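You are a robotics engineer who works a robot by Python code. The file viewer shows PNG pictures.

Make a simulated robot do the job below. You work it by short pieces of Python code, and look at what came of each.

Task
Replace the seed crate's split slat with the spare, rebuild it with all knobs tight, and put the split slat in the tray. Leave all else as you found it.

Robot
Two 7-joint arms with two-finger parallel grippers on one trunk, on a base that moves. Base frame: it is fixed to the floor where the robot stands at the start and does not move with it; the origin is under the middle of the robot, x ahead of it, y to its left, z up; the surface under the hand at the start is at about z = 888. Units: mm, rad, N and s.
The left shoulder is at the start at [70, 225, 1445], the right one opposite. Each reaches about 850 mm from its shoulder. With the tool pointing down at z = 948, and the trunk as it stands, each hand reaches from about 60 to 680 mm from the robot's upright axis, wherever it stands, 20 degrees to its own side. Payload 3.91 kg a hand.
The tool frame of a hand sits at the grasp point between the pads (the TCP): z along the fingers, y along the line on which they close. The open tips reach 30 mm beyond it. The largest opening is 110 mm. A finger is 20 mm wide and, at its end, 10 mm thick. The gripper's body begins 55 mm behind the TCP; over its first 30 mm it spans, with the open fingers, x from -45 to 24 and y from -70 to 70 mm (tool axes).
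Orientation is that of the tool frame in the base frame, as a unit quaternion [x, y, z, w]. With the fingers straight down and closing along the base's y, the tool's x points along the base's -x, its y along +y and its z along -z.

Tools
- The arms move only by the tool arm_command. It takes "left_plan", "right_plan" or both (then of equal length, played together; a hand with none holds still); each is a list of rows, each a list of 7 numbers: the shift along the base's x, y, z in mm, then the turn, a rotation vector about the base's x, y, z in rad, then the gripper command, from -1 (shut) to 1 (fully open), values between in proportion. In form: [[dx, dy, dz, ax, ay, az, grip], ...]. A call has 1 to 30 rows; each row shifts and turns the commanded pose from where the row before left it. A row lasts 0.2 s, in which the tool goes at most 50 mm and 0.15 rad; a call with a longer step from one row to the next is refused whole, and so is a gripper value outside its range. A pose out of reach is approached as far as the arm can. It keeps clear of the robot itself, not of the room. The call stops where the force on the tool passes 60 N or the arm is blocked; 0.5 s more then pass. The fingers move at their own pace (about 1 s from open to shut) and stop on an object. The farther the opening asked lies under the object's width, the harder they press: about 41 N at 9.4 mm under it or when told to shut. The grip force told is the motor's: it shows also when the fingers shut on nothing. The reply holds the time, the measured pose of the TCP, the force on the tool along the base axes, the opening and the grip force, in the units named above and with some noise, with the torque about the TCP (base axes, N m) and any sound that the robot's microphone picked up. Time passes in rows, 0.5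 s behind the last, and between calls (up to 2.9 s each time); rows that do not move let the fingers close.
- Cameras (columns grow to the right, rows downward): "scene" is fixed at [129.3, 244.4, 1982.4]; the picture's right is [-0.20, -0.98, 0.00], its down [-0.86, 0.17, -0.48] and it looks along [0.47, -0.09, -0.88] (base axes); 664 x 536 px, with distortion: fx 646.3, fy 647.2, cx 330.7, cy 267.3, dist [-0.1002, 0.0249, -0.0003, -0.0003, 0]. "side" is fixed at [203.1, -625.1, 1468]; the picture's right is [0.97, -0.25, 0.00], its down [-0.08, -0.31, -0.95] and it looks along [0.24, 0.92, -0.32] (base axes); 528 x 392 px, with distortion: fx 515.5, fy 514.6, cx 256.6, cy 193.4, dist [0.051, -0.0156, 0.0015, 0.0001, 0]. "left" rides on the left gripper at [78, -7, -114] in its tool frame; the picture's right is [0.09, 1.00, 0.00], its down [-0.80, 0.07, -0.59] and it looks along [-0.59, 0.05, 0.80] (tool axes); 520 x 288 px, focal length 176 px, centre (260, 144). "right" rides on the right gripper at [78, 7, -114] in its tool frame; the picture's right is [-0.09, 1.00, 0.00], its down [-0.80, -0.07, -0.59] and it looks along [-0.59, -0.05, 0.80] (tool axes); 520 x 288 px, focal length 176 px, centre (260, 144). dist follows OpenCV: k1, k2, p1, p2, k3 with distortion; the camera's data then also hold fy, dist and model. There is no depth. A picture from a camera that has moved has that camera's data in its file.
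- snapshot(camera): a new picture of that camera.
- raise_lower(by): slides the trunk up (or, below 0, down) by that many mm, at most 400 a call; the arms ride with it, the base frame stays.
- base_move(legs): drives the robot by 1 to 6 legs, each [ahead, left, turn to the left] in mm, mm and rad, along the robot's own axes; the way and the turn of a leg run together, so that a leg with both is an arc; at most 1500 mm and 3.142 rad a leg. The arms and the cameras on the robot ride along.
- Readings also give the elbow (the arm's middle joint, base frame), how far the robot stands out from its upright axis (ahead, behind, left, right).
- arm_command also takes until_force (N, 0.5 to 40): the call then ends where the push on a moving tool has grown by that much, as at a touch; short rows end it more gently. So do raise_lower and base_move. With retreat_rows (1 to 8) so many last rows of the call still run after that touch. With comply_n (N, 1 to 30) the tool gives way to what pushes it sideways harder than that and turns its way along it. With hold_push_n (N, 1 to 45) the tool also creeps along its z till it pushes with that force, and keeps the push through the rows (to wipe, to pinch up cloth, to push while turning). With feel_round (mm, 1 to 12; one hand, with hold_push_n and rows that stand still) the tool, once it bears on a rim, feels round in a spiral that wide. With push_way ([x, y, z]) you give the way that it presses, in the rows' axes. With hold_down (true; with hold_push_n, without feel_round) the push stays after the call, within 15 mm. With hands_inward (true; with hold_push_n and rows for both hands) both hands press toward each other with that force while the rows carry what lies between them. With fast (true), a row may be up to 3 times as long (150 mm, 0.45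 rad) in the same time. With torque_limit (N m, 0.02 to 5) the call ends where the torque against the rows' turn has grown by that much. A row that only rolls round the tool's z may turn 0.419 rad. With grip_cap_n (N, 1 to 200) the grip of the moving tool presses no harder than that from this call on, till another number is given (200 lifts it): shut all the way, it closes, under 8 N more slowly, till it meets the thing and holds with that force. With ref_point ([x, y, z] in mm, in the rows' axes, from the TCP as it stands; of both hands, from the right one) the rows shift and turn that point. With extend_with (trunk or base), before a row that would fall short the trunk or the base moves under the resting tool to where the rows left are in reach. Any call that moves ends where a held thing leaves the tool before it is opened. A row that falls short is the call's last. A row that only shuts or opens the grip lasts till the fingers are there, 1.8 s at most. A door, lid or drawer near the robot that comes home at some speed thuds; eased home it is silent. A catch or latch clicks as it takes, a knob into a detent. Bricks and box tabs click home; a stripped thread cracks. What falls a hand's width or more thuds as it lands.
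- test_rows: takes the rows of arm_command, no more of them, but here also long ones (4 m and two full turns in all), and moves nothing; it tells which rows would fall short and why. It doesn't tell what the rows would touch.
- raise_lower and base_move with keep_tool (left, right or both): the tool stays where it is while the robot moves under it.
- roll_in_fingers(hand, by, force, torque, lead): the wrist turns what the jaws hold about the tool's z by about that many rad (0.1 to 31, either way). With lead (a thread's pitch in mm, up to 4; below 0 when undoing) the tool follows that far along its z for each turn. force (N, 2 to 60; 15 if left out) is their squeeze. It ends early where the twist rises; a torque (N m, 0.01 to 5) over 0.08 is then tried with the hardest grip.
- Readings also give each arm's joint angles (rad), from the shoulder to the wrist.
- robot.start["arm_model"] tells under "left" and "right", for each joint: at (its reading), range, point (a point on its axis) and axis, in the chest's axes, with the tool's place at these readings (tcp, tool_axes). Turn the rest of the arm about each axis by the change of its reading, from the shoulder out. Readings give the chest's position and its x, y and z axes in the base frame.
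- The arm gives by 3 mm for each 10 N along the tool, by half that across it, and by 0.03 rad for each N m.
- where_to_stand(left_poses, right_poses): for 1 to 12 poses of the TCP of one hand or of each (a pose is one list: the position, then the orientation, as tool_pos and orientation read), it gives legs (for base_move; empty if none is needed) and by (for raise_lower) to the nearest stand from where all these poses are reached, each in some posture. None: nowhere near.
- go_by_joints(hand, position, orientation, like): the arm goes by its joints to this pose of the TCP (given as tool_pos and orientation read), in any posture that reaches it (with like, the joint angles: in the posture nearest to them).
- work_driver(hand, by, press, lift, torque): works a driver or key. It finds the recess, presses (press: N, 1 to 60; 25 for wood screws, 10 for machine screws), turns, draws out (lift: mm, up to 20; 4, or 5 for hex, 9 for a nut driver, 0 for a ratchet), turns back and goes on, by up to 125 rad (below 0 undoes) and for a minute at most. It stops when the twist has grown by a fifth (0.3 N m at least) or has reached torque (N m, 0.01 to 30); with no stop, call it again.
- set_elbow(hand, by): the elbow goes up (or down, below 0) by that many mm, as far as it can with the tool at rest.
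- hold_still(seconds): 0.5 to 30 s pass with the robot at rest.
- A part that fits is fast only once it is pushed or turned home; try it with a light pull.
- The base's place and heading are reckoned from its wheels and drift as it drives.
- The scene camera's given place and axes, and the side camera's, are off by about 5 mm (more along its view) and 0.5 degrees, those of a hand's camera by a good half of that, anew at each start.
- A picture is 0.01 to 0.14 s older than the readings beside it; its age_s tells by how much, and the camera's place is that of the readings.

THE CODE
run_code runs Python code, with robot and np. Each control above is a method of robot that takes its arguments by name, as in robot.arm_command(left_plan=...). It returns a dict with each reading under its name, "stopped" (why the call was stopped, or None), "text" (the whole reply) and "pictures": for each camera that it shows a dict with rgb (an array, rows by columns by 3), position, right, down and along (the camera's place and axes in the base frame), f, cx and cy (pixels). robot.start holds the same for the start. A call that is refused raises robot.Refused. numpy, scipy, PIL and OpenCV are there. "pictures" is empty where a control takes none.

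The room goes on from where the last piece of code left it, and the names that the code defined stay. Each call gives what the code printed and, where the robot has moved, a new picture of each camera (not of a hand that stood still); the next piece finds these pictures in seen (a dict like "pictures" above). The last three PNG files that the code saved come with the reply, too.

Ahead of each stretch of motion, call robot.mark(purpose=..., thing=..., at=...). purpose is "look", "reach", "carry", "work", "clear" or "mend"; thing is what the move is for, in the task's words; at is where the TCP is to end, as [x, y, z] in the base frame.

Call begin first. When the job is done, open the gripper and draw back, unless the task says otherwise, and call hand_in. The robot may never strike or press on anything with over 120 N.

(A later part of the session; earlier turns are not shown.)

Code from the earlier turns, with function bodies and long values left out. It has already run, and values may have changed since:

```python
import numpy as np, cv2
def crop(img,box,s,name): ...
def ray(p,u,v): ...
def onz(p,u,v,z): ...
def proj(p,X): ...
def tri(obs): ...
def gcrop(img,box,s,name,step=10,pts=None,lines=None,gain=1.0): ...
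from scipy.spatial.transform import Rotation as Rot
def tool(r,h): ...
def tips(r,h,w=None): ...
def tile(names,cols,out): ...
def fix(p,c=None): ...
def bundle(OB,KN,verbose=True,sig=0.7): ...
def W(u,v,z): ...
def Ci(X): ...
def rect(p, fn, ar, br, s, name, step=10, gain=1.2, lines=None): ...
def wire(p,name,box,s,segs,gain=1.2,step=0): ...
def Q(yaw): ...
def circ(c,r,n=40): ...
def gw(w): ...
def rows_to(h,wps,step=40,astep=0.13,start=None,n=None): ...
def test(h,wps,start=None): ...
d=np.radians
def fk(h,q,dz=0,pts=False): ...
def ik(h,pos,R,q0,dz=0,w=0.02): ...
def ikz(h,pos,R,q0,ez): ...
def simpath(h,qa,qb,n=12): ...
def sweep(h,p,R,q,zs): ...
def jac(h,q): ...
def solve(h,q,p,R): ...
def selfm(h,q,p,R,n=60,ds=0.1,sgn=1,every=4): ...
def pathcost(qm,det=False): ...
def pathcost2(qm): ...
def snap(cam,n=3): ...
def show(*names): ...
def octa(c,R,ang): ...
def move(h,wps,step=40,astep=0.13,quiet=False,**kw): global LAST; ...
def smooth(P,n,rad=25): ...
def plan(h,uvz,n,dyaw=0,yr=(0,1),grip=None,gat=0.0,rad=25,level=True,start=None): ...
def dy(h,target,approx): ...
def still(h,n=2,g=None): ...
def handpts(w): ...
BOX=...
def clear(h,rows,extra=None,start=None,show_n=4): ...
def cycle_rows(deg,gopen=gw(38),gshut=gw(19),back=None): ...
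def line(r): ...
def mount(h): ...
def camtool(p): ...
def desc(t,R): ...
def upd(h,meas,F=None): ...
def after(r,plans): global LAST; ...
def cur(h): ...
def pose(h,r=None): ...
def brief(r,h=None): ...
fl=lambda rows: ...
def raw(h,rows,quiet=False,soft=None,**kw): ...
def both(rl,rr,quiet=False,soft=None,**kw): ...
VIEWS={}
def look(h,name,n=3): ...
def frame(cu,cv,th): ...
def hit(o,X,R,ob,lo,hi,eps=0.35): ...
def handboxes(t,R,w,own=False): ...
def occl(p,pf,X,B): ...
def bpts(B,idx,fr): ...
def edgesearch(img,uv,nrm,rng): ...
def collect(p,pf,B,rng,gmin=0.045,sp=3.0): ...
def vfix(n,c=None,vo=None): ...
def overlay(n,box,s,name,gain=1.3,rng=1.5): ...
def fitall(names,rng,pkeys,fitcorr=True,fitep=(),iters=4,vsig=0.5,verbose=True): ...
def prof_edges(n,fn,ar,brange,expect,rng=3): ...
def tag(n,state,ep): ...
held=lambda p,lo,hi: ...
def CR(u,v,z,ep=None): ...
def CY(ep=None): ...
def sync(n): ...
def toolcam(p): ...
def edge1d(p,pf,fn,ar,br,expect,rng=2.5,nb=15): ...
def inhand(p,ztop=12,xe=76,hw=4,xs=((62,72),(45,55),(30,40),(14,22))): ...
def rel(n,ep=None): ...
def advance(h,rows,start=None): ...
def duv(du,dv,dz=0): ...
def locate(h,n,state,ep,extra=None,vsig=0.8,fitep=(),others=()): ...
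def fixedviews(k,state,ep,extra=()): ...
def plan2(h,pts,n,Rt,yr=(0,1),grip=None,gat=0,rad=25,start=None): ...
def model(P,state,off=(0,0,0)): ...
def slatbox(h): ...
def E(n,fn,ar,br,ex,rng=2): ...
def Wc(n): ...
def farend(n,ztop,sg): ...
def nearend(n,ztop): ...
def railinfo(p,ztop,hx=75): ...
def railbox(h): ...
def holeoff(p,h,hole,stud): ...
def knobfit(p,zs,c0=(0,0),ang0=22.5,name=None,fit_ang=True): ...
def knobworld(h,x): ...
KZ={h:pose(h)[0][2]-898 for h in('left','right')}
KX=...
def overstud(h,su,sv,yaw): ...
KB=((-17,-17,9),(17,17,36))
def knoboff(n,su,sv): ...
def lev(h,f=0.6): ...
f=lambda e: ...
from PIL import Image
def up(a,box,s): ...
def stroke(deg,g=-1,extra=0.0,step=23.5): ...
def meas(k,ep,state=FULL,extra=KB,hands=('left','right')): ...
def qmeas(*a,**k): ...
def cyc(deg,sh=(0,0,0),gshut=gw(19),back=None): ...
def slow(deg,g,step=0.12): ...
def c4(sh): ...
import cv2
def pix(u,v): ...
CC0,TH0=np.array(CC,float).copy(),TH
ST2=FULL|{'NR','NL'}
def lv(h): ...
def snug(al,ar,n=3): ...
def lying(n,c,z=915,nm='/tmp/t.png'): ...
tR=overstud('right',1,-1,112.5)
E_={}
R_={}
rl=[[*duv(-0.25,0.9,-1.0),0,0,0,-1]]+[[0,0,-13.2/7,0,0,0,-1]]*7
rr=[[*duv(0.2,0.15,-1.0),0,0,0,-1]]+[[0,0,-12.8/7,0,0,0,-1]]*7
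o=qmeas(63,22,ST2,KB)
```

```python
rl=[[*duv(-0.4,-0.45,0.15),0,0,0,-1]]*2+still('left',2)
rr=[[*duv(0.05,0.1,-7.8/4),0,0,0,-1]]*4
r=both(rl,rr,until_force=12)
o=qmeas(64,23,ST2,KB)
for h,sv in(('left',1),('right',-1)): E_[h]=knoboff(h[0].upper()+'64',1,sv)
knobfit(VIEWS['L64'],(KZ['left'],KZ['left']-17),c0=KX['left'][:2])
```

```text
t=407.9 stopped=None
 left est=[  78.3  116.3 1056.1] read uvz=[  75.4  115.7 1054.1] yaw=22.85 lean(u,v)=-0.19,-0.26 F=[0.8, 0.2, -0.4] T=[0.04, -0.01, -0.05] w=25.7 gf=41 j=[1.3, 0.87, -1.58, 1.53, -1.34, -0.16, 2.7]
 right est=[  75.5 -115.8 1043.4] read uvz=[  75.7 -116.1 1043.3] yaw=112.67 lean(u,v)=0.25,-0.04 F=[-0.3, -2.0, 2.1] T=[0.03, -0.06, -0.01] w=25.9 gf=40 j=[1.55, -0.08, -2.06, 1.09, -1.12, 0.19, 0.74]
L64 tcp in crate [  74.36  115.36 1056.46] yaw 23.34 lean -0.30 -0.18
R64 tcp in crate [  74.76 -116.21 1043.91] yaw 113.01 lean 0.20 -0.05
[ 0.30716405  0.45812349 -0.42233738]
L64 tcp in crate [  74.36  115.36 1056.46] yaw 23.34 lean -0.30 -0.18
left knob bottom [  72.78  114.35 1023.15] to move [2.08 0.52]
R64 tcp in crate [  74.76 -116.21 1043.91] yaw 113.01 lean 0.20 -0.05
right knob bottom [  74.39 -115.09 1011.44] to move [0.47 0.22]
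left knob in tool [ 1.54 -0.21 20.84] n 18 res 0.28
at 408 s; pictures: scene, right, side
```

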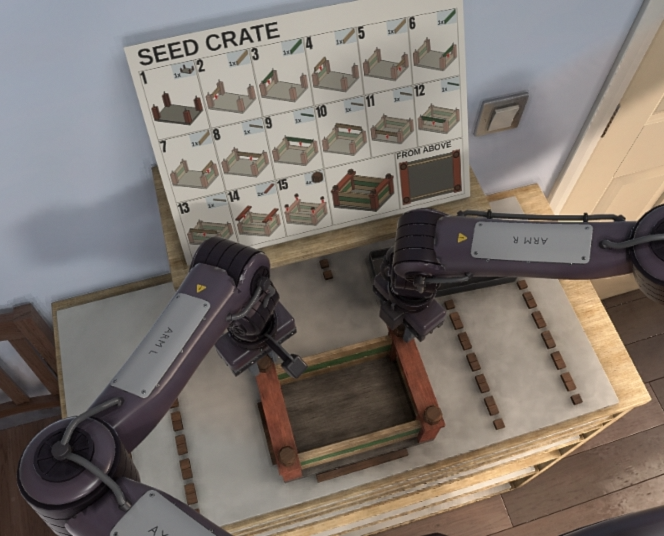

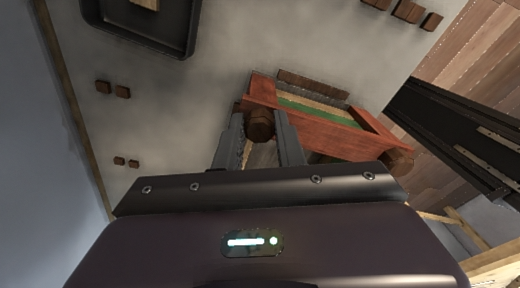

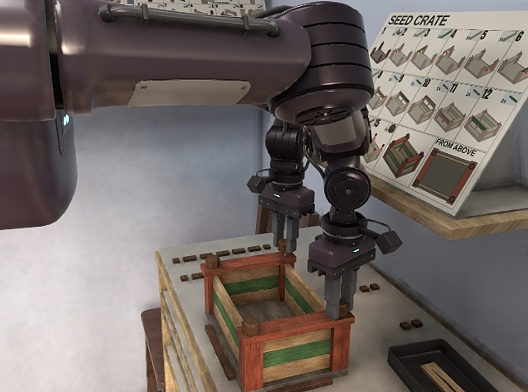

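```python
robot.mark(purpose='work',thing='far left knob onto its stud',at=[float(x) for x in W(78.3,115.5,1045)])
r=raw('left',still('left',3),soft=[4,4,1e4],hold_push_n=6,feel_round=3.5)
print(line(r))
o=qmeas(65,24,ST2,KB)
for h,sv in(('left',1),('right',-1)): E_[h]=knoboff(h[0].upper()+'65',1,sv)
```

```text
t=414.4 stopped=stopped in row 3 (left hand): it sank and bears again, or is held from two sides; the commanded pose is now the measured one
 left est=[  76.9  117.  1045.7] read uvz=[  76.9  117.2 1045.7] yaw=22.74 lean(u,v)=-0.23,-0.04 F=[0.0, 2.1, 0.3] T=[0.05, -0.02, -0.01] w=25.7 gf=41 j=[1.28, 0.86, -1.57, 1.52, -1.33, -0.18, 2.69]
 | the left tool went since the first touch: [-0.6, -0.1, 0.0]
l [  76.9  117.2 1045.7] y22.7 F[0.0, 2.1, 0.3] T-0.01 w25.7 | r [  75.2 -114.6 1043.6] y112.7 F[0.5, 0.6, -0.8] T0.00 w25.9 t=414.4 stopped in row 3 (left hand): it sank and bears again, or is held from two sides; the commanded pose is now the measured one
L65 tcp in crate [  75.08  114.58 1047.48] yaw 23.01 lean -0.17 -0.17
R65 tcp in crate [  75.12 -116.47 1043.57] yaw 112.77 lean 0.30 0.02
[-0.37132745  0.85658244 -0.2119145 ]
L65 tcp in crate [  75.08  114.58 1047.48] yaw 23.01 lean -0.17 -0.17
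left knob bottom [  73.57  113.58 1014.17] to move [1.29 1.29]
R65 tcp in crate [  75.12 -116.47 1043.57] yaw 112.77 lean 0.30 0.02
right knob bottom [  74.8  -115.31 1011.11] to move [0.06 0.44]
at 414 s; pictures: scene, left, side
```

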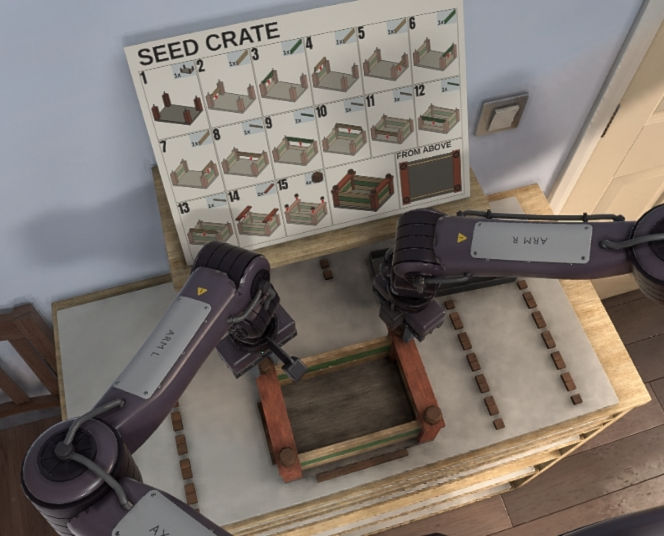

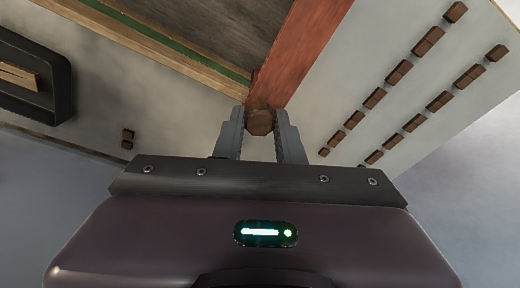

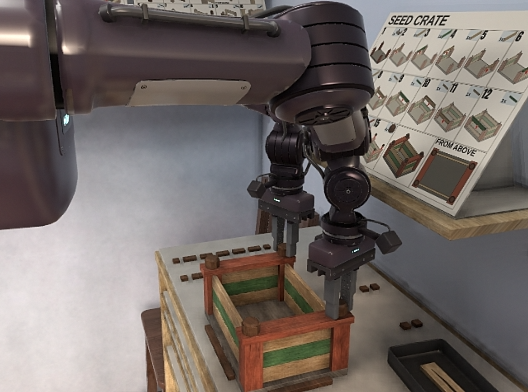

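```python
def ecc_stroke(h,deg,n,push=0.0,g=-1):
    R=cur(h)[1]; k=R.apply([KX[h][0],KX[h][1],0]); k[2]=0; rows=[]
    for i in range(n):
        k2=Rot.from_rotvec([0,0,d(deg)/n]).apply(k); s=k-k2; k=k2
        rows.append([s[0],s[1],deg/360/n-(push/2 if i<2 else 0),0,0,d(deg)/n,g])
    return rows
rl=ecc_stroke('left',-135,16,1.2); rr=ecc_stroke('right',-130,16,0.9)
clear('left',rl); clear('right',rr); print(robot.test_rows(left_plan=fl(rl),right_plan=fl(rr))['text'])
robot.mark(purpose='work',thing='screw on the far knobs',at=[float(x) for x in W(76,-115,1041.5)])
r=both(rl,rr,torque_limit=0.25)
o=qmeas(66,25,ST2,KB)
for h,sv in(('left',1),('right',-1)): E_[h]=knoboff(h[0].upper()+'66',1,sv)
```

```text
left clearance [('knobFL', (4.5, 15)), ('railL', (5.8, 14)), ('wallL', (16.8, 15)), ('postFL', (16.8, 14))]
right clearance [('railR', (3.3, 15)), ('knobFR', (5.2, 15)), ('postFR', (14.3, 15)), ('wallF', (14.4, 11))]
every row is in reach
t=417.9 stopped=None
 left est=[  74.8  114.  1044.7] read uvz=[  74.5  113.2 1043.9] yaw=-112.64 lean(u,v)=0.08,0.31 F=[0.6, 3.9, 2.4] T=[0.02, 0.0, 0.05] w=25.7 gf=41 j=[1.48, 0.84, -1.88, 1.56, -1.19, -0.06, 0.41]
 right est=[  73.8 -113.9 1042.3] read uvz=[  73.5 -114.3 1043.2] yaw=-17.55 lean(u,v)=-0.07,-0.34 F=[2.1, -1.6, 3.2] T=[0.03, -0.05, 0.04] w=25.9 gf=41 j=[1.35, -0.04, -1.7, 0.99, -1.35, -0.12, 2.82]
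L66 tcp in crate [  74.48  113.33 1045.78] yaw -112.34 lean 0.07 0.31
R66 tcp in crate [  73.12 -115.08 1044.1 ] yaw -17.20 lean -0.16 -0.22
[-0.43098921  0.51985948 -0.29564331]
L66 tcp in crate [  74.48  113.33 1045.78] yaw -112.34 lean 0.07 0.31
left knob bottom [  74.89  115.15 1012.47] to move [-0.03 -0.28]
R66 tcp in crate [  73.12 -115.08 1044.1 ] yaw -17.20 lean -0.16 -0.22
right knob bottom [  74.22 -115.57 1011.64] to move [0.64 0.7 ]
at 418 s; pictures: scene, right, left, side
```

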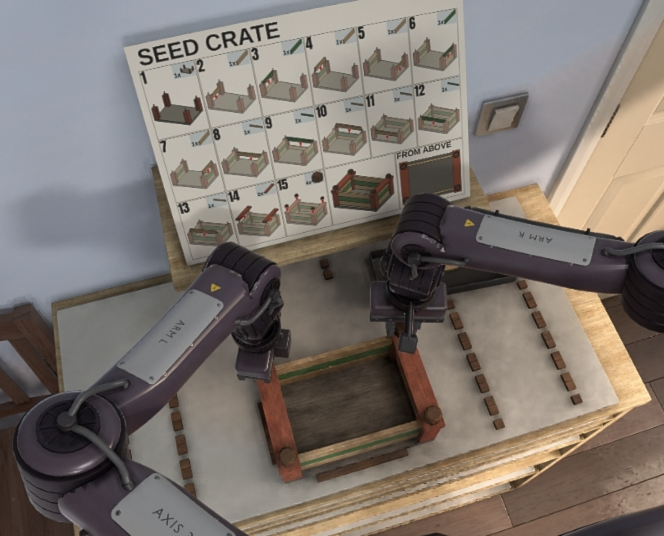

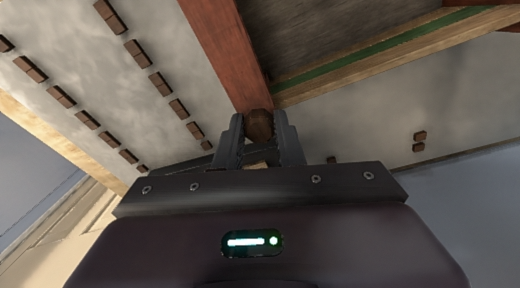

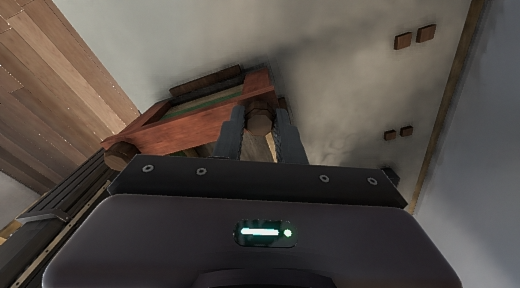

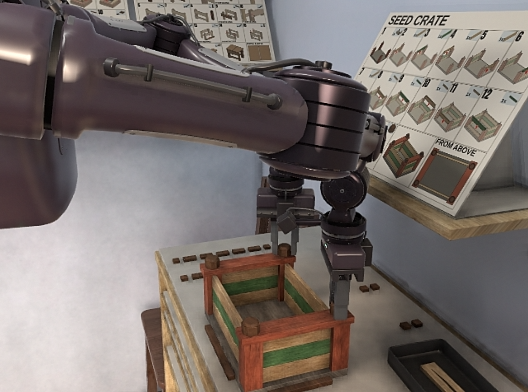

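```python
def cyc2(sh=(0,0,0),deg=-135):
    rows=cycle_rows(deg)
    for i in range(1,7): rows[i]=[*duv(*(np.array(sh,float)/6)),*rows[i][3:]]
    return rows
rl=cyc2((0.5,2.1,-1.0))+cyc2((0,0,0.2)); rr=cyc2((1.3,-0.6,0.2))+cyc2((0,0,0.3))
clear('left',rl); clear('right',rr); print(len(rl))
try:
    print(robot.test_rows(left_plan=fl(rl),right_plan=fl(rr))['text'])
    r=both(rl,rr,torque_limit=0.22)
except robot.Refused as e: print('refused',e)
```

```text
left clearance [('railL', (4.3, 27)), ('knobFL', (8.5, 12)), ('wallL', (15.3, 27)), ('postFL', (15.3, 27))]
right clearance [('railR', (3.8, 27)), ('knobFR', (8.8, 27)), ('wallF', (14.8, 27)), ('postFR', (14.8, 27))]
28
every row is in reach
t=426.8 stopped=None
 left est=[  76.   115.4 1043.3] read uvz=[  75.1  115.3 1043.1] yaw=-112.48 lean(u,v)=-0.16,0.04 F=[-1.2, -1.6, 0.5] T=[0.01, 0.0, 0.07] w=26.1 gf=24 j=[1.48, 0.84, -1.88, 1.55, -1.19, -0.06, 0.41]
 right est=[  74.5 -114.8 1042.8] read uvz=[  75.4 -114.4 1041.8] yaw=-17.32 lean(u,v)=-0.25,-0.07 F=[1.2, 1.7, 0.3] T=[0.03, -0.06, 0.05] w=26.0 gf=25 j=[1.38, -0.05, -1.77, 0.99, -1.31, -0.05, 2.84]
at 427 s; pictures: scene, side
```

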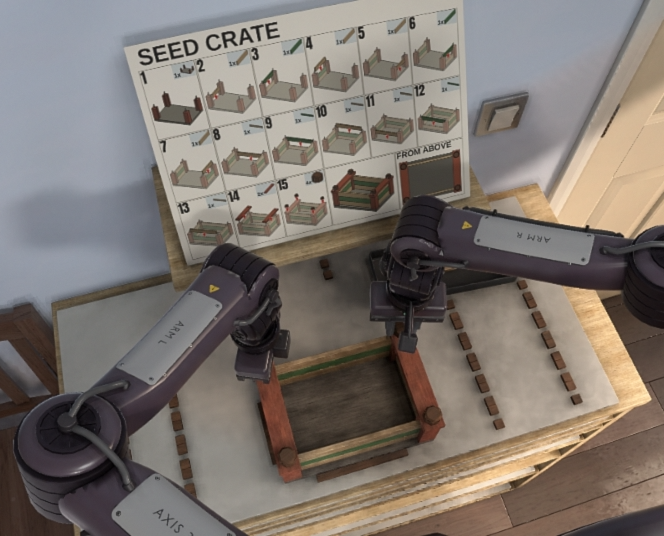

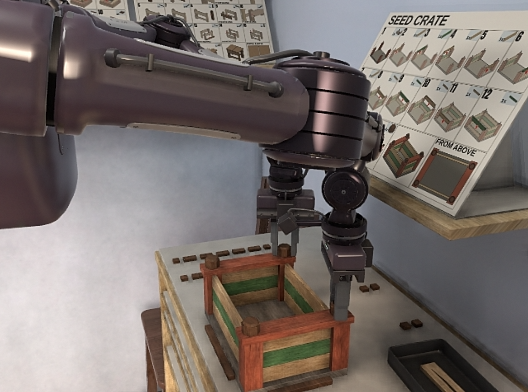

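```python
rl=cyc2((-0.2,-0.2,0.2))+cyc2((0,0,0.2)); rr=cyc2((0.2,0.2,0.4))+cyc2((0,0,0.3))
r=both(rl,rr,torque_limit=0.22)
o=qmeas(67,26,ST2,KB)
```

```text
t=435.5 stopped=None
 left est=[  75.7  115.3 1042.8] read uvz=[  75.3  116.1 1041.8] yaw=-112.48 lean(u,v)=0.17,0.37 F=[0.2, 2.7, 0.5] T=[0.0, -0.16, 0.02] w=26.1 gf=25 j=[1.48, 0.84, -1.88, 1.55, -1.19, -0.07, 0.41]
 right est=[  74.8 -114.6 1042.5] read uvz=[  76.  -114.9 1041.4] yaw=-17.20 lean(u,v)=-0.31,-0.41 F=[-0.1, -3.0, 0.6] T=[0.06, 0.08, 0.02] w=26.0 gf=25 j=[1.36, -0.04, -1.72, 0.98, -1.34, -0.11, 2.81]
L67 tcp in crate [  75.52  115.53 1042.32] yaw -111.89 lean 0.14 0.40
R67 tcp in crate [  74.24 -115.36 1042.2 ] yaw -16.74 lean -0.33 -0.36
[-0.16138816  0.6740878  -0.50083709]
at 435 s; pictures: scene, side
```

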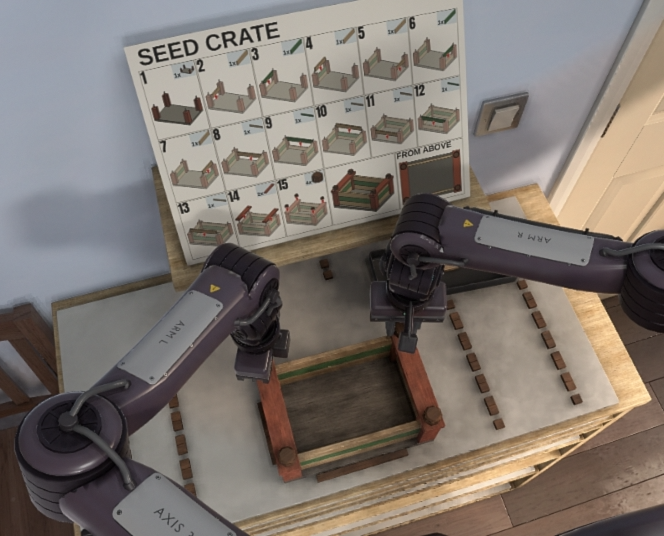

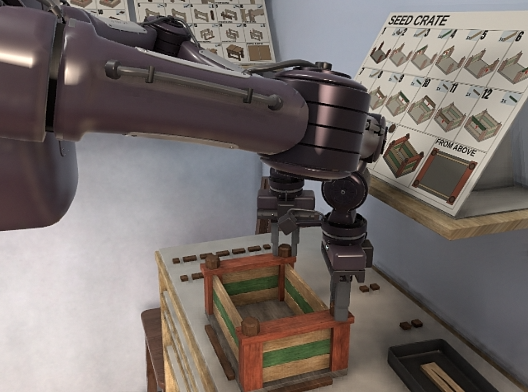

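```python
def cycv(sh,A,gs=gw(19)):
    rows=cyc2(sh)[:7]+[[0,0,0,0,0,0,gs]]
    return rows+[[0,0,-a/2/np.pi,0,0,-a,gs] for a in A]
A=np.array([0.4,0.38,0.34,0.3,0.26,0.24,0.22,0.22]); A*=d(135)/A.sum()
rl=cyc2((0,0,0.4))+cycv((0,0,0.3),A); rr=cyc2((0,0,0.5))+cycv((0,0,0.4),A)
r=both(rl,rr,torque_limit=0.16)
```

```text
t=445.7 stopped=None
 left est=[  77.2  115.3 1041.9] read uvz=[  76.   113.5 1041.4] yaw=-112.48 lean(u,v)=-0.16,0.04 F=[-2.1, -1.5, 0.0] T=[-0.09, -0.13, 0.12] w=26.1 gf=24 j=[1.48, 0.84, -1.88, 1.55, -1.19, -0.06, 0.4]
 right est=[  74.6 -114.4 1042.1] read uvz=[  76.2 -114.6 1041.3] yaw=-17.55 lean(u,v)=-0.20,-0.43 F=[2.3, -0.5, 0.5] T=[0.17, 0.01, 0.03] w=26.0 gf=25 j=[1.35, -0.05, -1.72, 0.98, -1.34, -0.11, 2.82]
at 446 s; pictures: scene, side
```

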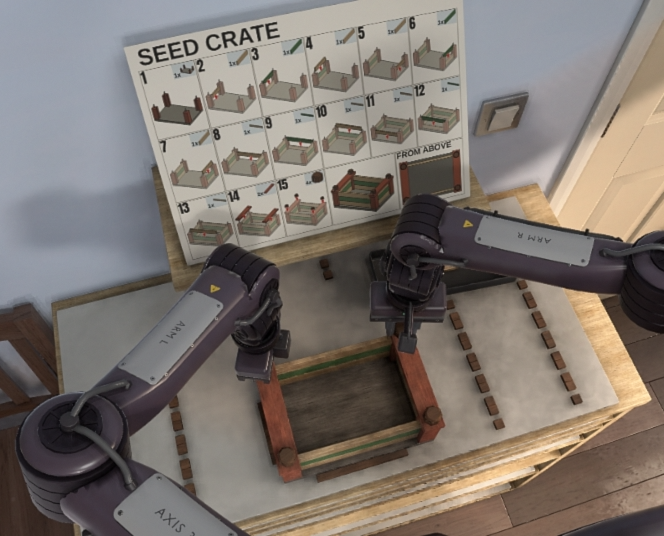

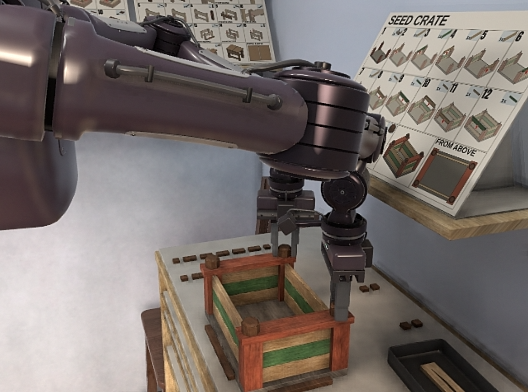

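```python
A=np.array([0.08]*5+[0.115]*17); A*=d(135)/A.sum(); print(A.max())
rl=cycv((-0.5,0,0.5),A); rr=cycv((0.2,0,0.5),A)
r=both(rl,rr,torque_limit=0.14)
```

```text
0.11505832966968985
t=453.9 stopped=None
 left est=[  76.5  115.5 1041.8] read uvz=[  75.7  116.5 1040.2] yaw=-112.41 lean(u,v)=0.04,0.16 F=[1.0, 1.8, -0.5] T=[0.13, -0.04, 0.09] w=26.1 gf=25 j=[1.46, 0.85, -1.85, 1.56, -1.2, -0.08, 0.4]
 right est=[  74.9 -114.5 1042.2] read uvz=[  75.9 -114.9 1041.9] yaw=-17.32 lean(u,v)=-0.16,-0.20 F=[1.0, -0.2, -0.2] T=[-0.01, -0.15, 0.0] w=26.0 gf=24 j=[1.37, -0.04, -1.74, 1.0, -1.32, -0.09, 2.83]
at 454 s; pictures: scene, side
```

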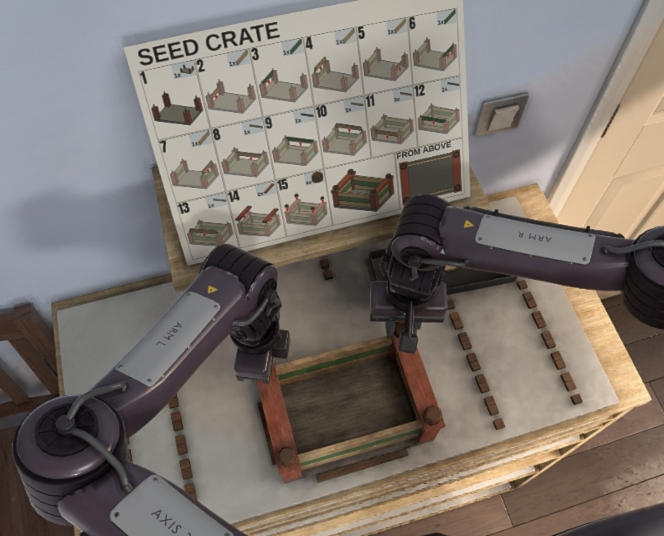

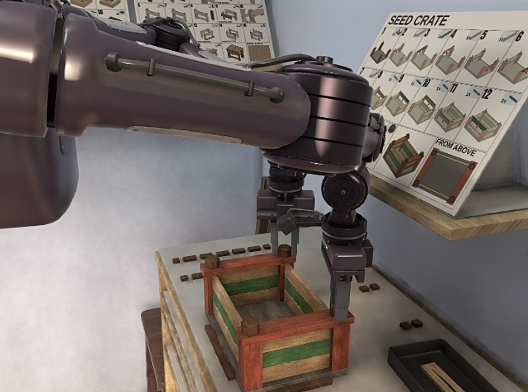

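```python
rl=cycv((0,0,0.7),A); rr=cycv((0,0,0.5),A)
r=both(rl,rr,torque_limit=0.14)
```

```text
t=458.5 stopped=stopped in row 11 (right hand): the torque grew by the amount asked; the commanded pose is now the measured one
 left est=[  76.4  115.6 1040. ] read uvz=[  75.3  116.3 1040. ] yaw=11.99 lean(u,v)=-0.23,-0.01 F=[2.3, -0.7, 0.1] T=[-0.02, -0.04, -0.08] w=26.1 gf=25 j=[1.27, 0.86, -1.58, 1.52, -1.32, -0.18, 2.5]
 right est=[  75.  -114.3 1042.2] read uvz=[  75.2 -113.1 1042.2] yaw=107.51 lean(u,v)=0.21,0.27 F=[1.4, 1.5, -0.6] T=[0.09, -0.11, 0.01] w=26.0 gf=25 j=[1.6, -0.1, -2.14, 1.13, -1.04, 0.25, 0.9]
at 459 s; pictures: scene, right, left, side
```

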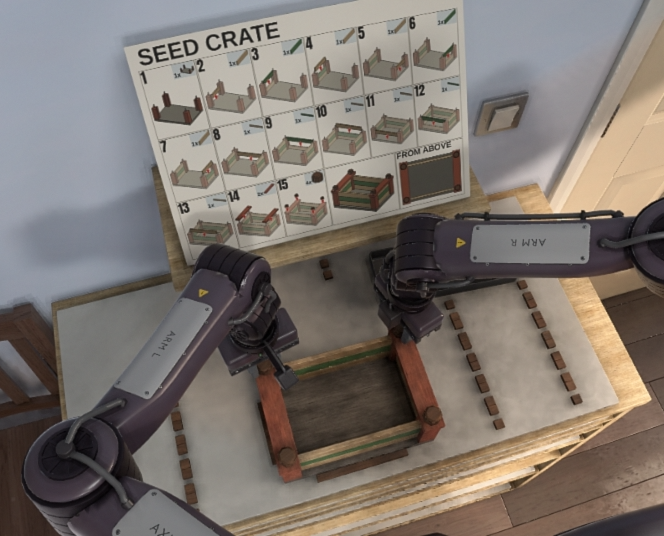

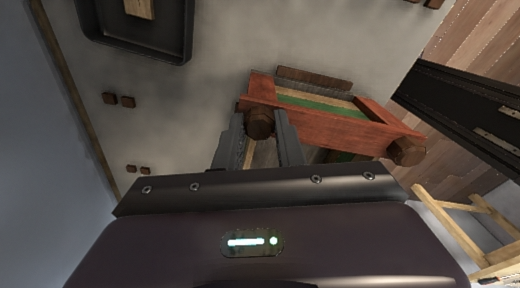

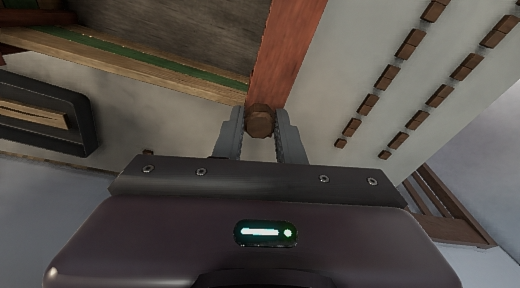

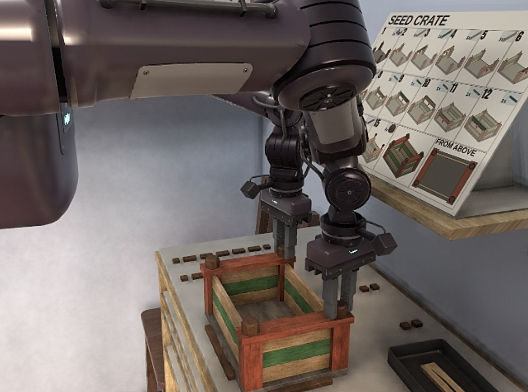

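```python
r=snug(12,12,4)
```

```text
l [  75.3  115.7 1041.7] y1.2 F[1.7, -2.3, 0.9] T0.29 w25.6 | r [  75.2 -113.6 1042.2] y95.8 F[1.9, 2.0, -0.4] T0.34 w25.5 t=459.9 None [2.32, 1.07] [[-0.03, -0.25, 0.29], [-0.02, -0.19, 0.34]]
at 460 s; pictures: scene, right, left, side
```

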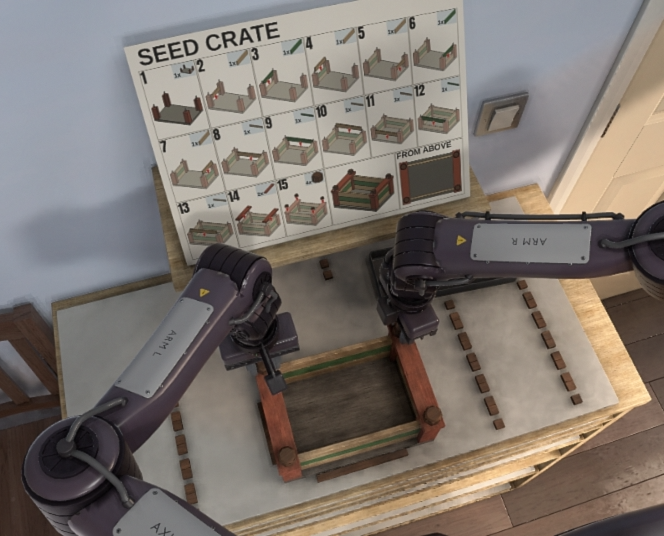

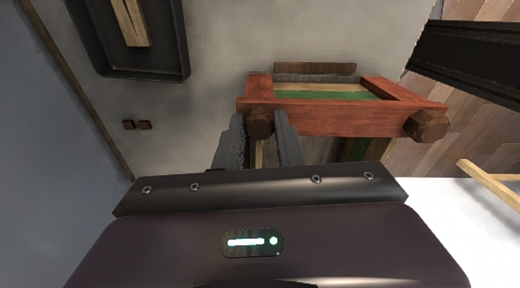

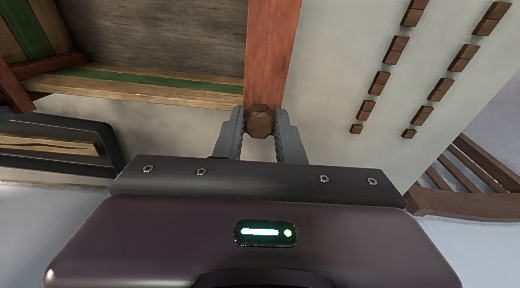

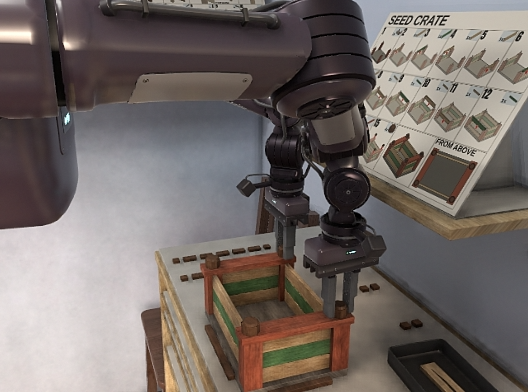

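```python
r=snug(6,5)
```

```text
l [  75.1  115.6 1041.7] y-4.8 F[0.7, -1.8, 0.5] T0.48 w26.3 | r [  74.9 -115.1 1042.7] y91.2 F[3.1, -1.0, 0.5] T0.32 w25.6 t=461.2 None [2.21, 1.14] [[0.14, -0.18, 0.48], [-0.13, -0.08, 0.32]]
at 461 s; pictures: scene, right, left, side
```

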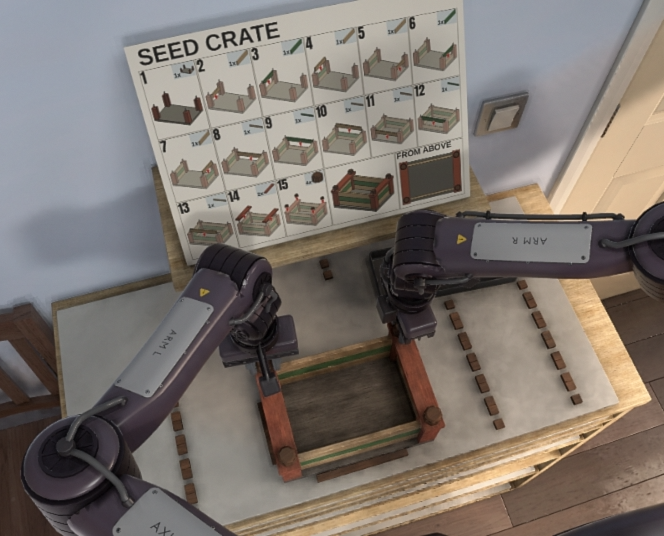

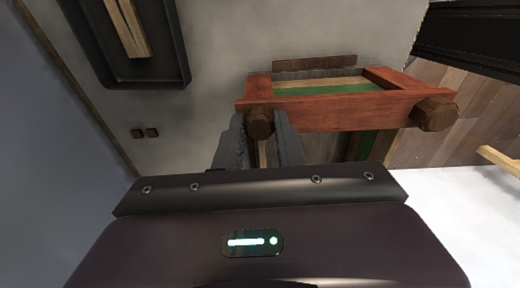

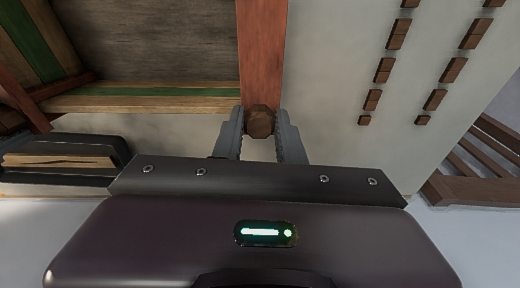

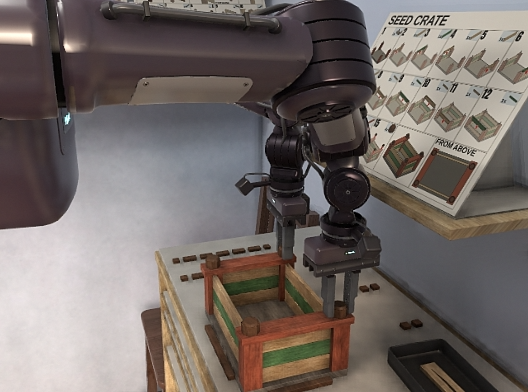

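```python
r=snug(0,5)
```

```text
l [  75.1  115.6 1041.8] y-5.0 F[1.2, -2.2, -0.4] T0.23 w26.3 | r [  74.8 -115.1 1042.7] y86.5 F[1.6, -1.7, 2.3] T0.48 w25.6 t=462.2 None [2.21, 1.21] [[0.0, 0.06, 0.23], [-0.09, 0.07, 0.48]]
at 462 s; pictures: scene, right, side
```

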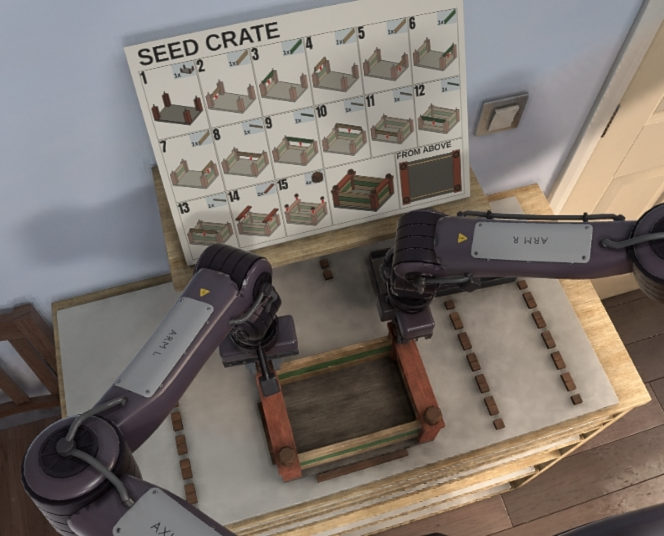

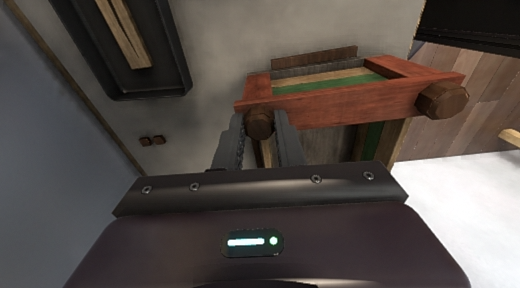

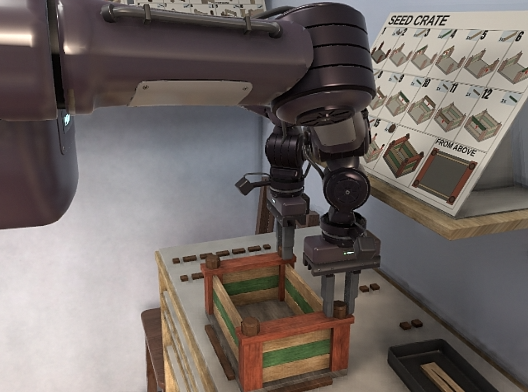

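```python
for n,(a,b) in dict(FR=(1,-1),FL=(1,1)).items():
    c=CR(a*74.86,b*114.87,0); BOX['knob'+n]=((c[0]-13,c[0]+13),(c[1]-13,c[1]+13),(1009,1031))
pL,pR=pose('left')[0],pose('right')[0]; g1=gw(50)
rl=[[0,0,0,0,0,0,g1]]+plan('left',[(pL[0]-1,pL[1],1074),(20,175,1105),(-60,270,1150)],12,dy('left',-40,-35),yr=(0.3,1),grip=1.0,gat=0.35,rad=20,start=[cur('left')[0],cur('left')[1],g1])
rr=[[0,0,0,0,0,0,g1]]+plan('right',[(pR[0]-1,pR[1],1072),(20,-175,1095),(-60,-290,1150)],12,dy('right',60,-26),yr=(0.3,1),grip=1.0,gat=0.35,rad=20,start=[cur('right')[0],cur('right')[1],g1])
clear('left',rl,show_n=6); clear('right',rr,show_n=6)
t=robot.test_rows(left_plan=fl(rl),right_plan=fl(rr))['text']; print(t)
```

```text
left clearance [('railL', (6.7, 0)), ('knobFL', (9.6, 2)), ('wallF', (13.8, 0)), ('postFL', (15.7, 0)), ('shelf', (18.5, 0)), ('wallL', (23.8, 0))]
right clearance [('railR', (3.1, 0)), ('knobFR', (8.7, 2)), ('wallR', (14.5, 0)), ('postFR', (17.1, 0)), ('shelf', (19.9, 3)), ('wallF', (25.0, 0))]
left hand would fall short: row 13 (row 13: joint 5 at its end (1 is at the shoulder); short by 10.0 mm and 0.052 rad; another posture of the arm reaches the last pose; with extend_with the robot looks for a place from which the rows are in reach)
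at 462 s; pictures: scene, side
```

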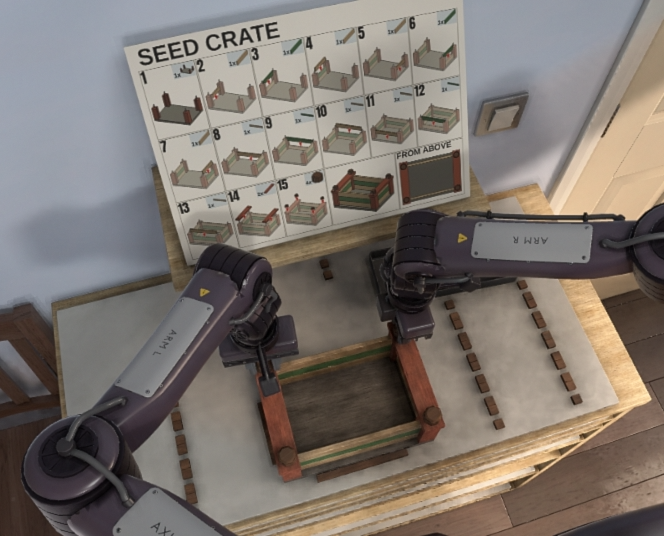

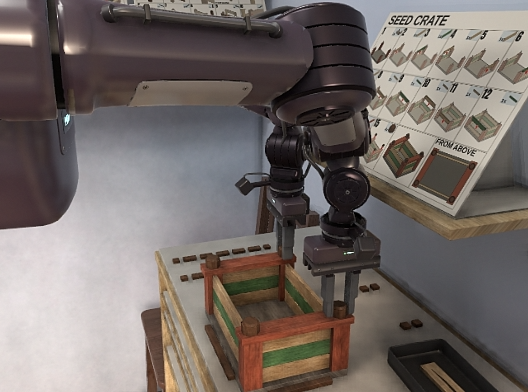

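```python
rl=[[0,0,0,0,0,0,g1]]+plan('left',[(pL[0]-1,pL[1],1076),(35,180,1095),(-10,275,1105)],11,0,grip=1.0,gat=0.35,rad=20,start=[cur('left')[0],cur('left')[1],g1])
rr=[[0,0,0,0,0,0,g1]]+plan('right',[(pR[0]-1,pR[1],1074),(25,-180,1092),(-30,-295,1105)],11,0,grip=1.0,gat=0.35,rad=20,start=[cur('right')[0],cur('right')[1],g1])
clear('left',rl,show_n=6); clear('right',rr,show_n=6)
t=robot.test_rows(left_plan=fl(rl),right_plan=fl(rr))['text']; print(t)
if 'every row' in t:
    robot.mark(purpose='clear',thing='the rebuilt seed crate',at=[float(x) for x in W(-30,-295,1105)])
    r=both(rl,rr)
    pc=snap('scene',6); ps=snap('side',6)
    Image.fromarray(up(pc['rgb'],(200,220,560,510),4)).save('/tmp/c.png')
    Image.fromarray(up(ps['rgb'],(170,220,400,392),6)).save('/tmp/s.png')
```

```text
left clearance [('railL', (6.7, 0)), ('knobFL', (9.7, 2)), ('wallF', (13.8, 0)), ('postFL', (15.7, 0)), ('shelf', (18.5, 0)), ('wallL', (23.8, 0))]
right clearance [('railR', (3.1, 0)), ('knobFR', (9.3, 2)), ('wallR', (14.5, 0)), ('postFR', (17.1, 0)), ('shelf', (18.8, 3)), ('wallF', (25.0, 0))]
every row is in reach
t=466.7 stopped=None
 left est=[ -10.3  275.1 1104.7] read uvz=[ -11.   275.2 1104.3] yaw=-5.49 lean(u,v)=-0.03,-0.34 F=[0.1, -0.2, 0.5] T=[0.0, 0.04, 0.03] w=109.9 gf=0 j=[1.44, 1.43, -1.68, 1.83, -1.34, -0.08, 1.95]
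 right est=[ -29.7 -295.3 1105.4] read uvz=[ -29.2 -295.7 1106. ] yaw=85.41 lean(u,v)=0.41,0.05 F=[-0.3, 0.8, -0.2] T=[-0.03, -0.01, -0.02] w=109.5 gf=0 j=[1.74, 0.65, -2.04, 1.93, -1.18, -0.0, 1.24]
at 467 s; pictures: scene, right, left, side, c.png, s.png
```

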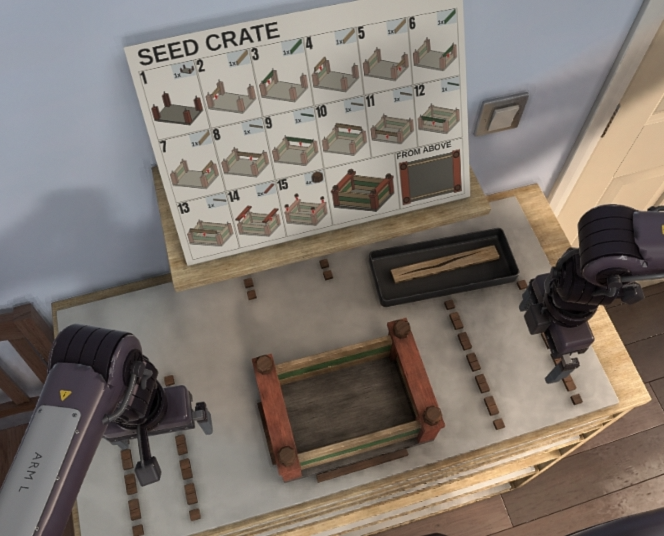

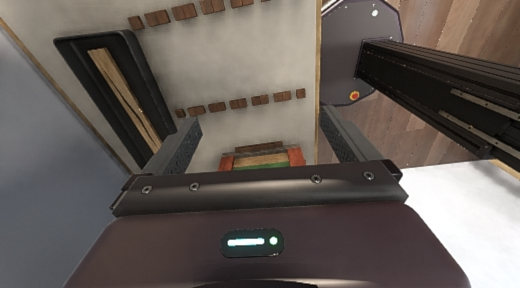

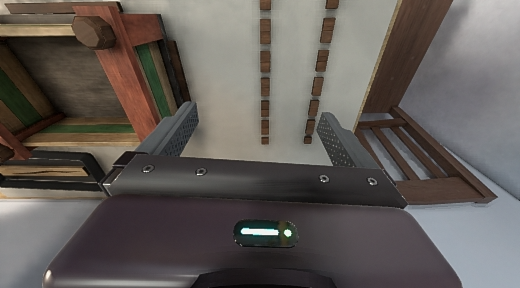

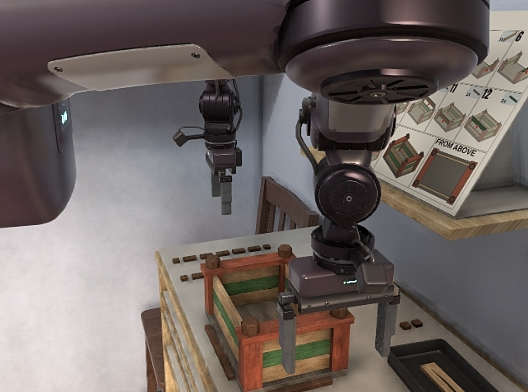

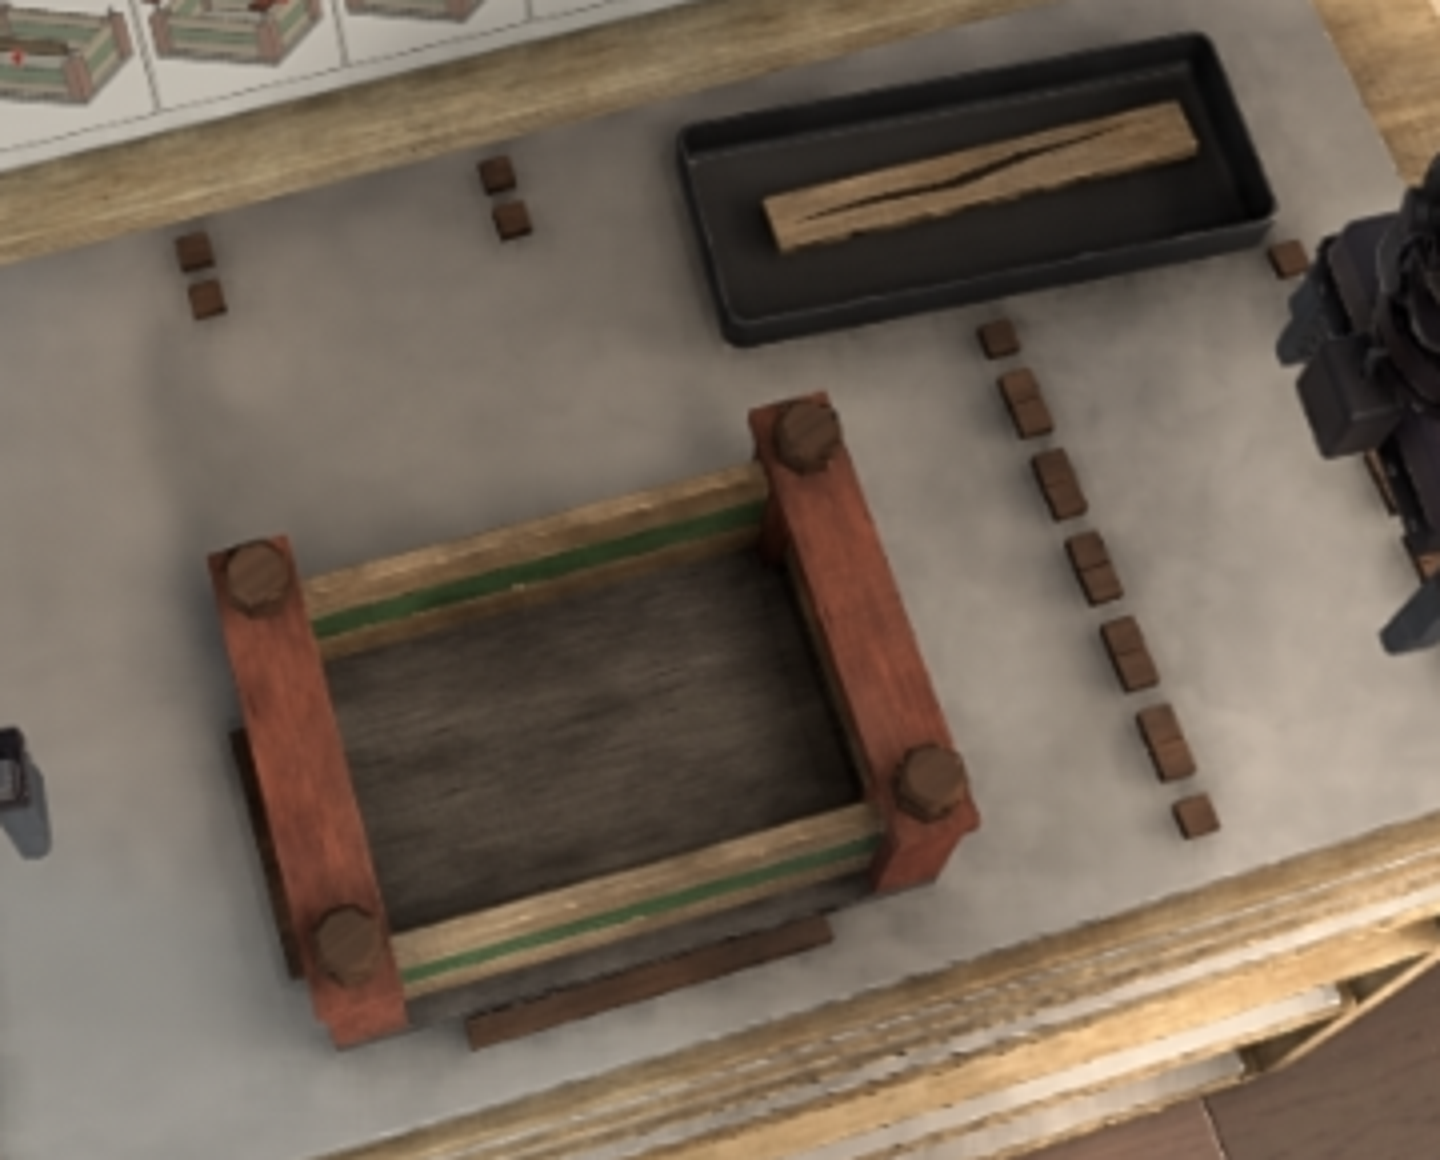

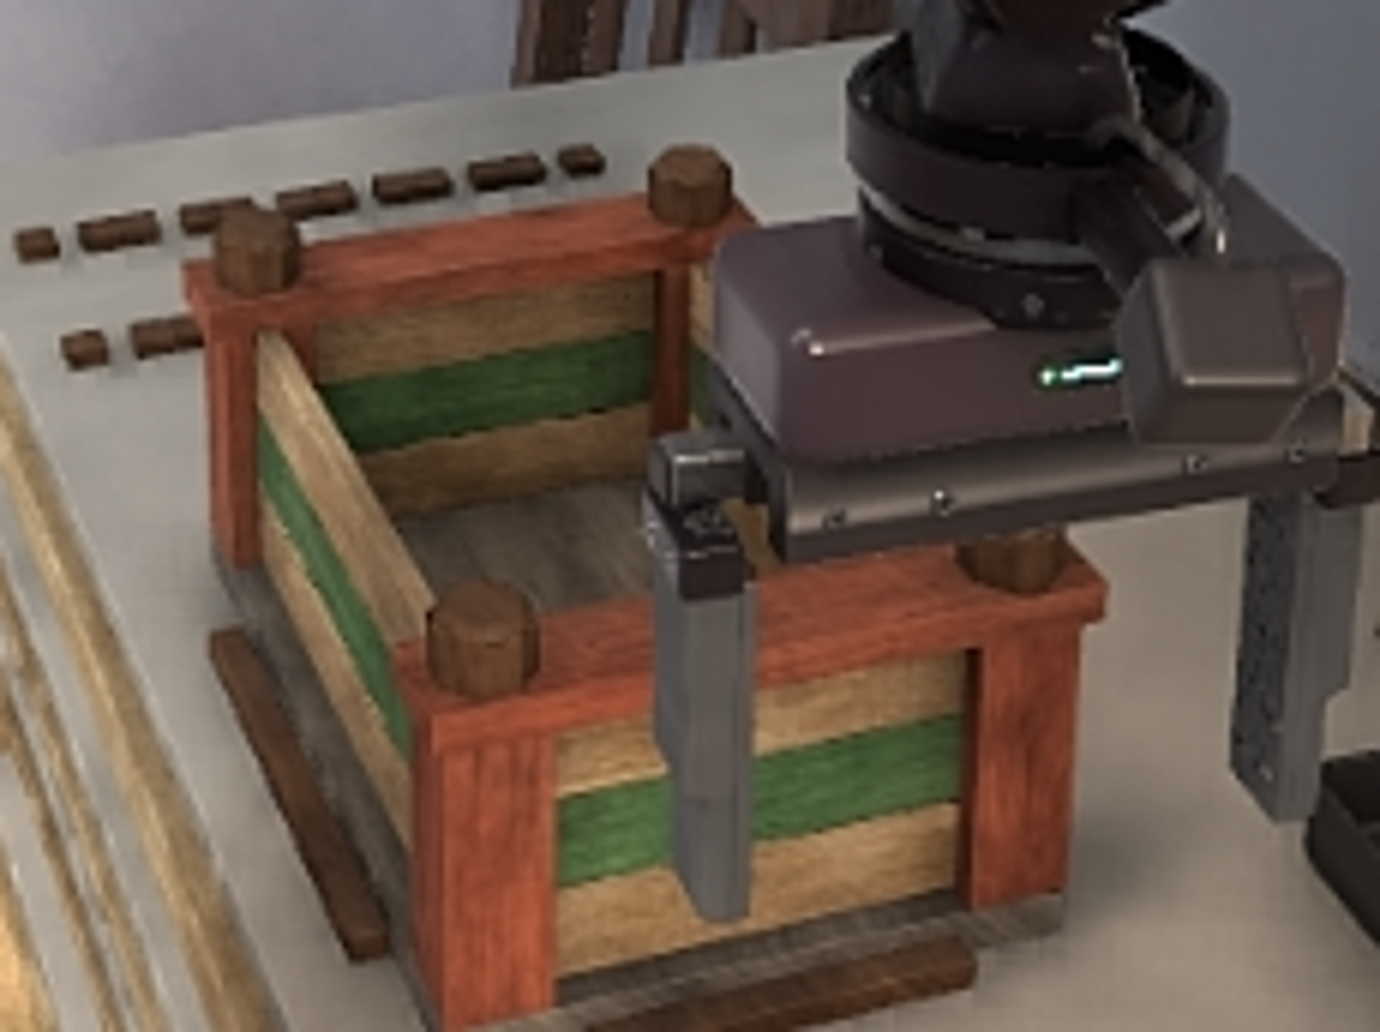

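```python
p0=dict(robot.start['pictures']['scene']); p0['cam']='scene'
s0=dict(robot.start['pictures']['side']); s0['cam']='side'
A_=rect(fix(p0),lambda a,b:W(b,a,905),(560,-540),(360,-200),1.2,'/tmp/a.png',step=0)
B_=rect(fix(pc),lambda a,b:W(b,a,905),(560,-540),(360,-200),1.2,'/tmp/b.png',step=0)
Image.fromarray(np.vstack([A_,B_])).save('/tmp/ab.png')
for nm,(u,v) in dict(trayL=(270,-135),trayR=(180,-395),blocks=(270,80),crateNL=(-70,125)).items():
    x,y=int((560-v)*1.2),int((360-u)*1.2); T_=B_[y-24:y+24,x-24:x+24]; S_=A_[y-24-50:y+24+50,x-24-50:x+24+50]
    m=cv2.matchTemplate(S_,T_,cv2.TM_CCOEFF_NORMED); j,i=np.unravel_index(m.argmax(),m.shape)
    print(nm,'moved du %.1f dv %.1f'%((j-50)/1.2,(i-50)/1.2),'%.2f'%m.max())
# knobs seen from the side, start against now
ims=[]
for p,off in((s0,Ci(np.r_[CC0,0])),(ps,np.zeros(3))):
    row=[]
    for a,b in((-1,-1),(1,-1),(-1,1),(1,1)):
        c=CR(a*74.86,b*114.87,0)+off
        rect(fix(p),lambda x,y:W(c[0]+x,c[1],y),(-28,28),(1045,985),6,'/tmp/t.png',step=10,gain=1.5); row.append(np.array(Image.open('/tmp/t.png')))
    ims.append(np.hstack(row))
Image.fromarray(np.vstack(ims)).save('/tmp/k.png')
```

```text
trayL moved du -8.3 dv 27.5 0.98
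trayR moved du -20.0 dv 28.3 0.98
blocks moved du -8.3 dv 26.7 0.98
crateNL moved du -6.7 dv 28.3 0.95
at 467 s; pictures: ab.png, t.png, k.png
```

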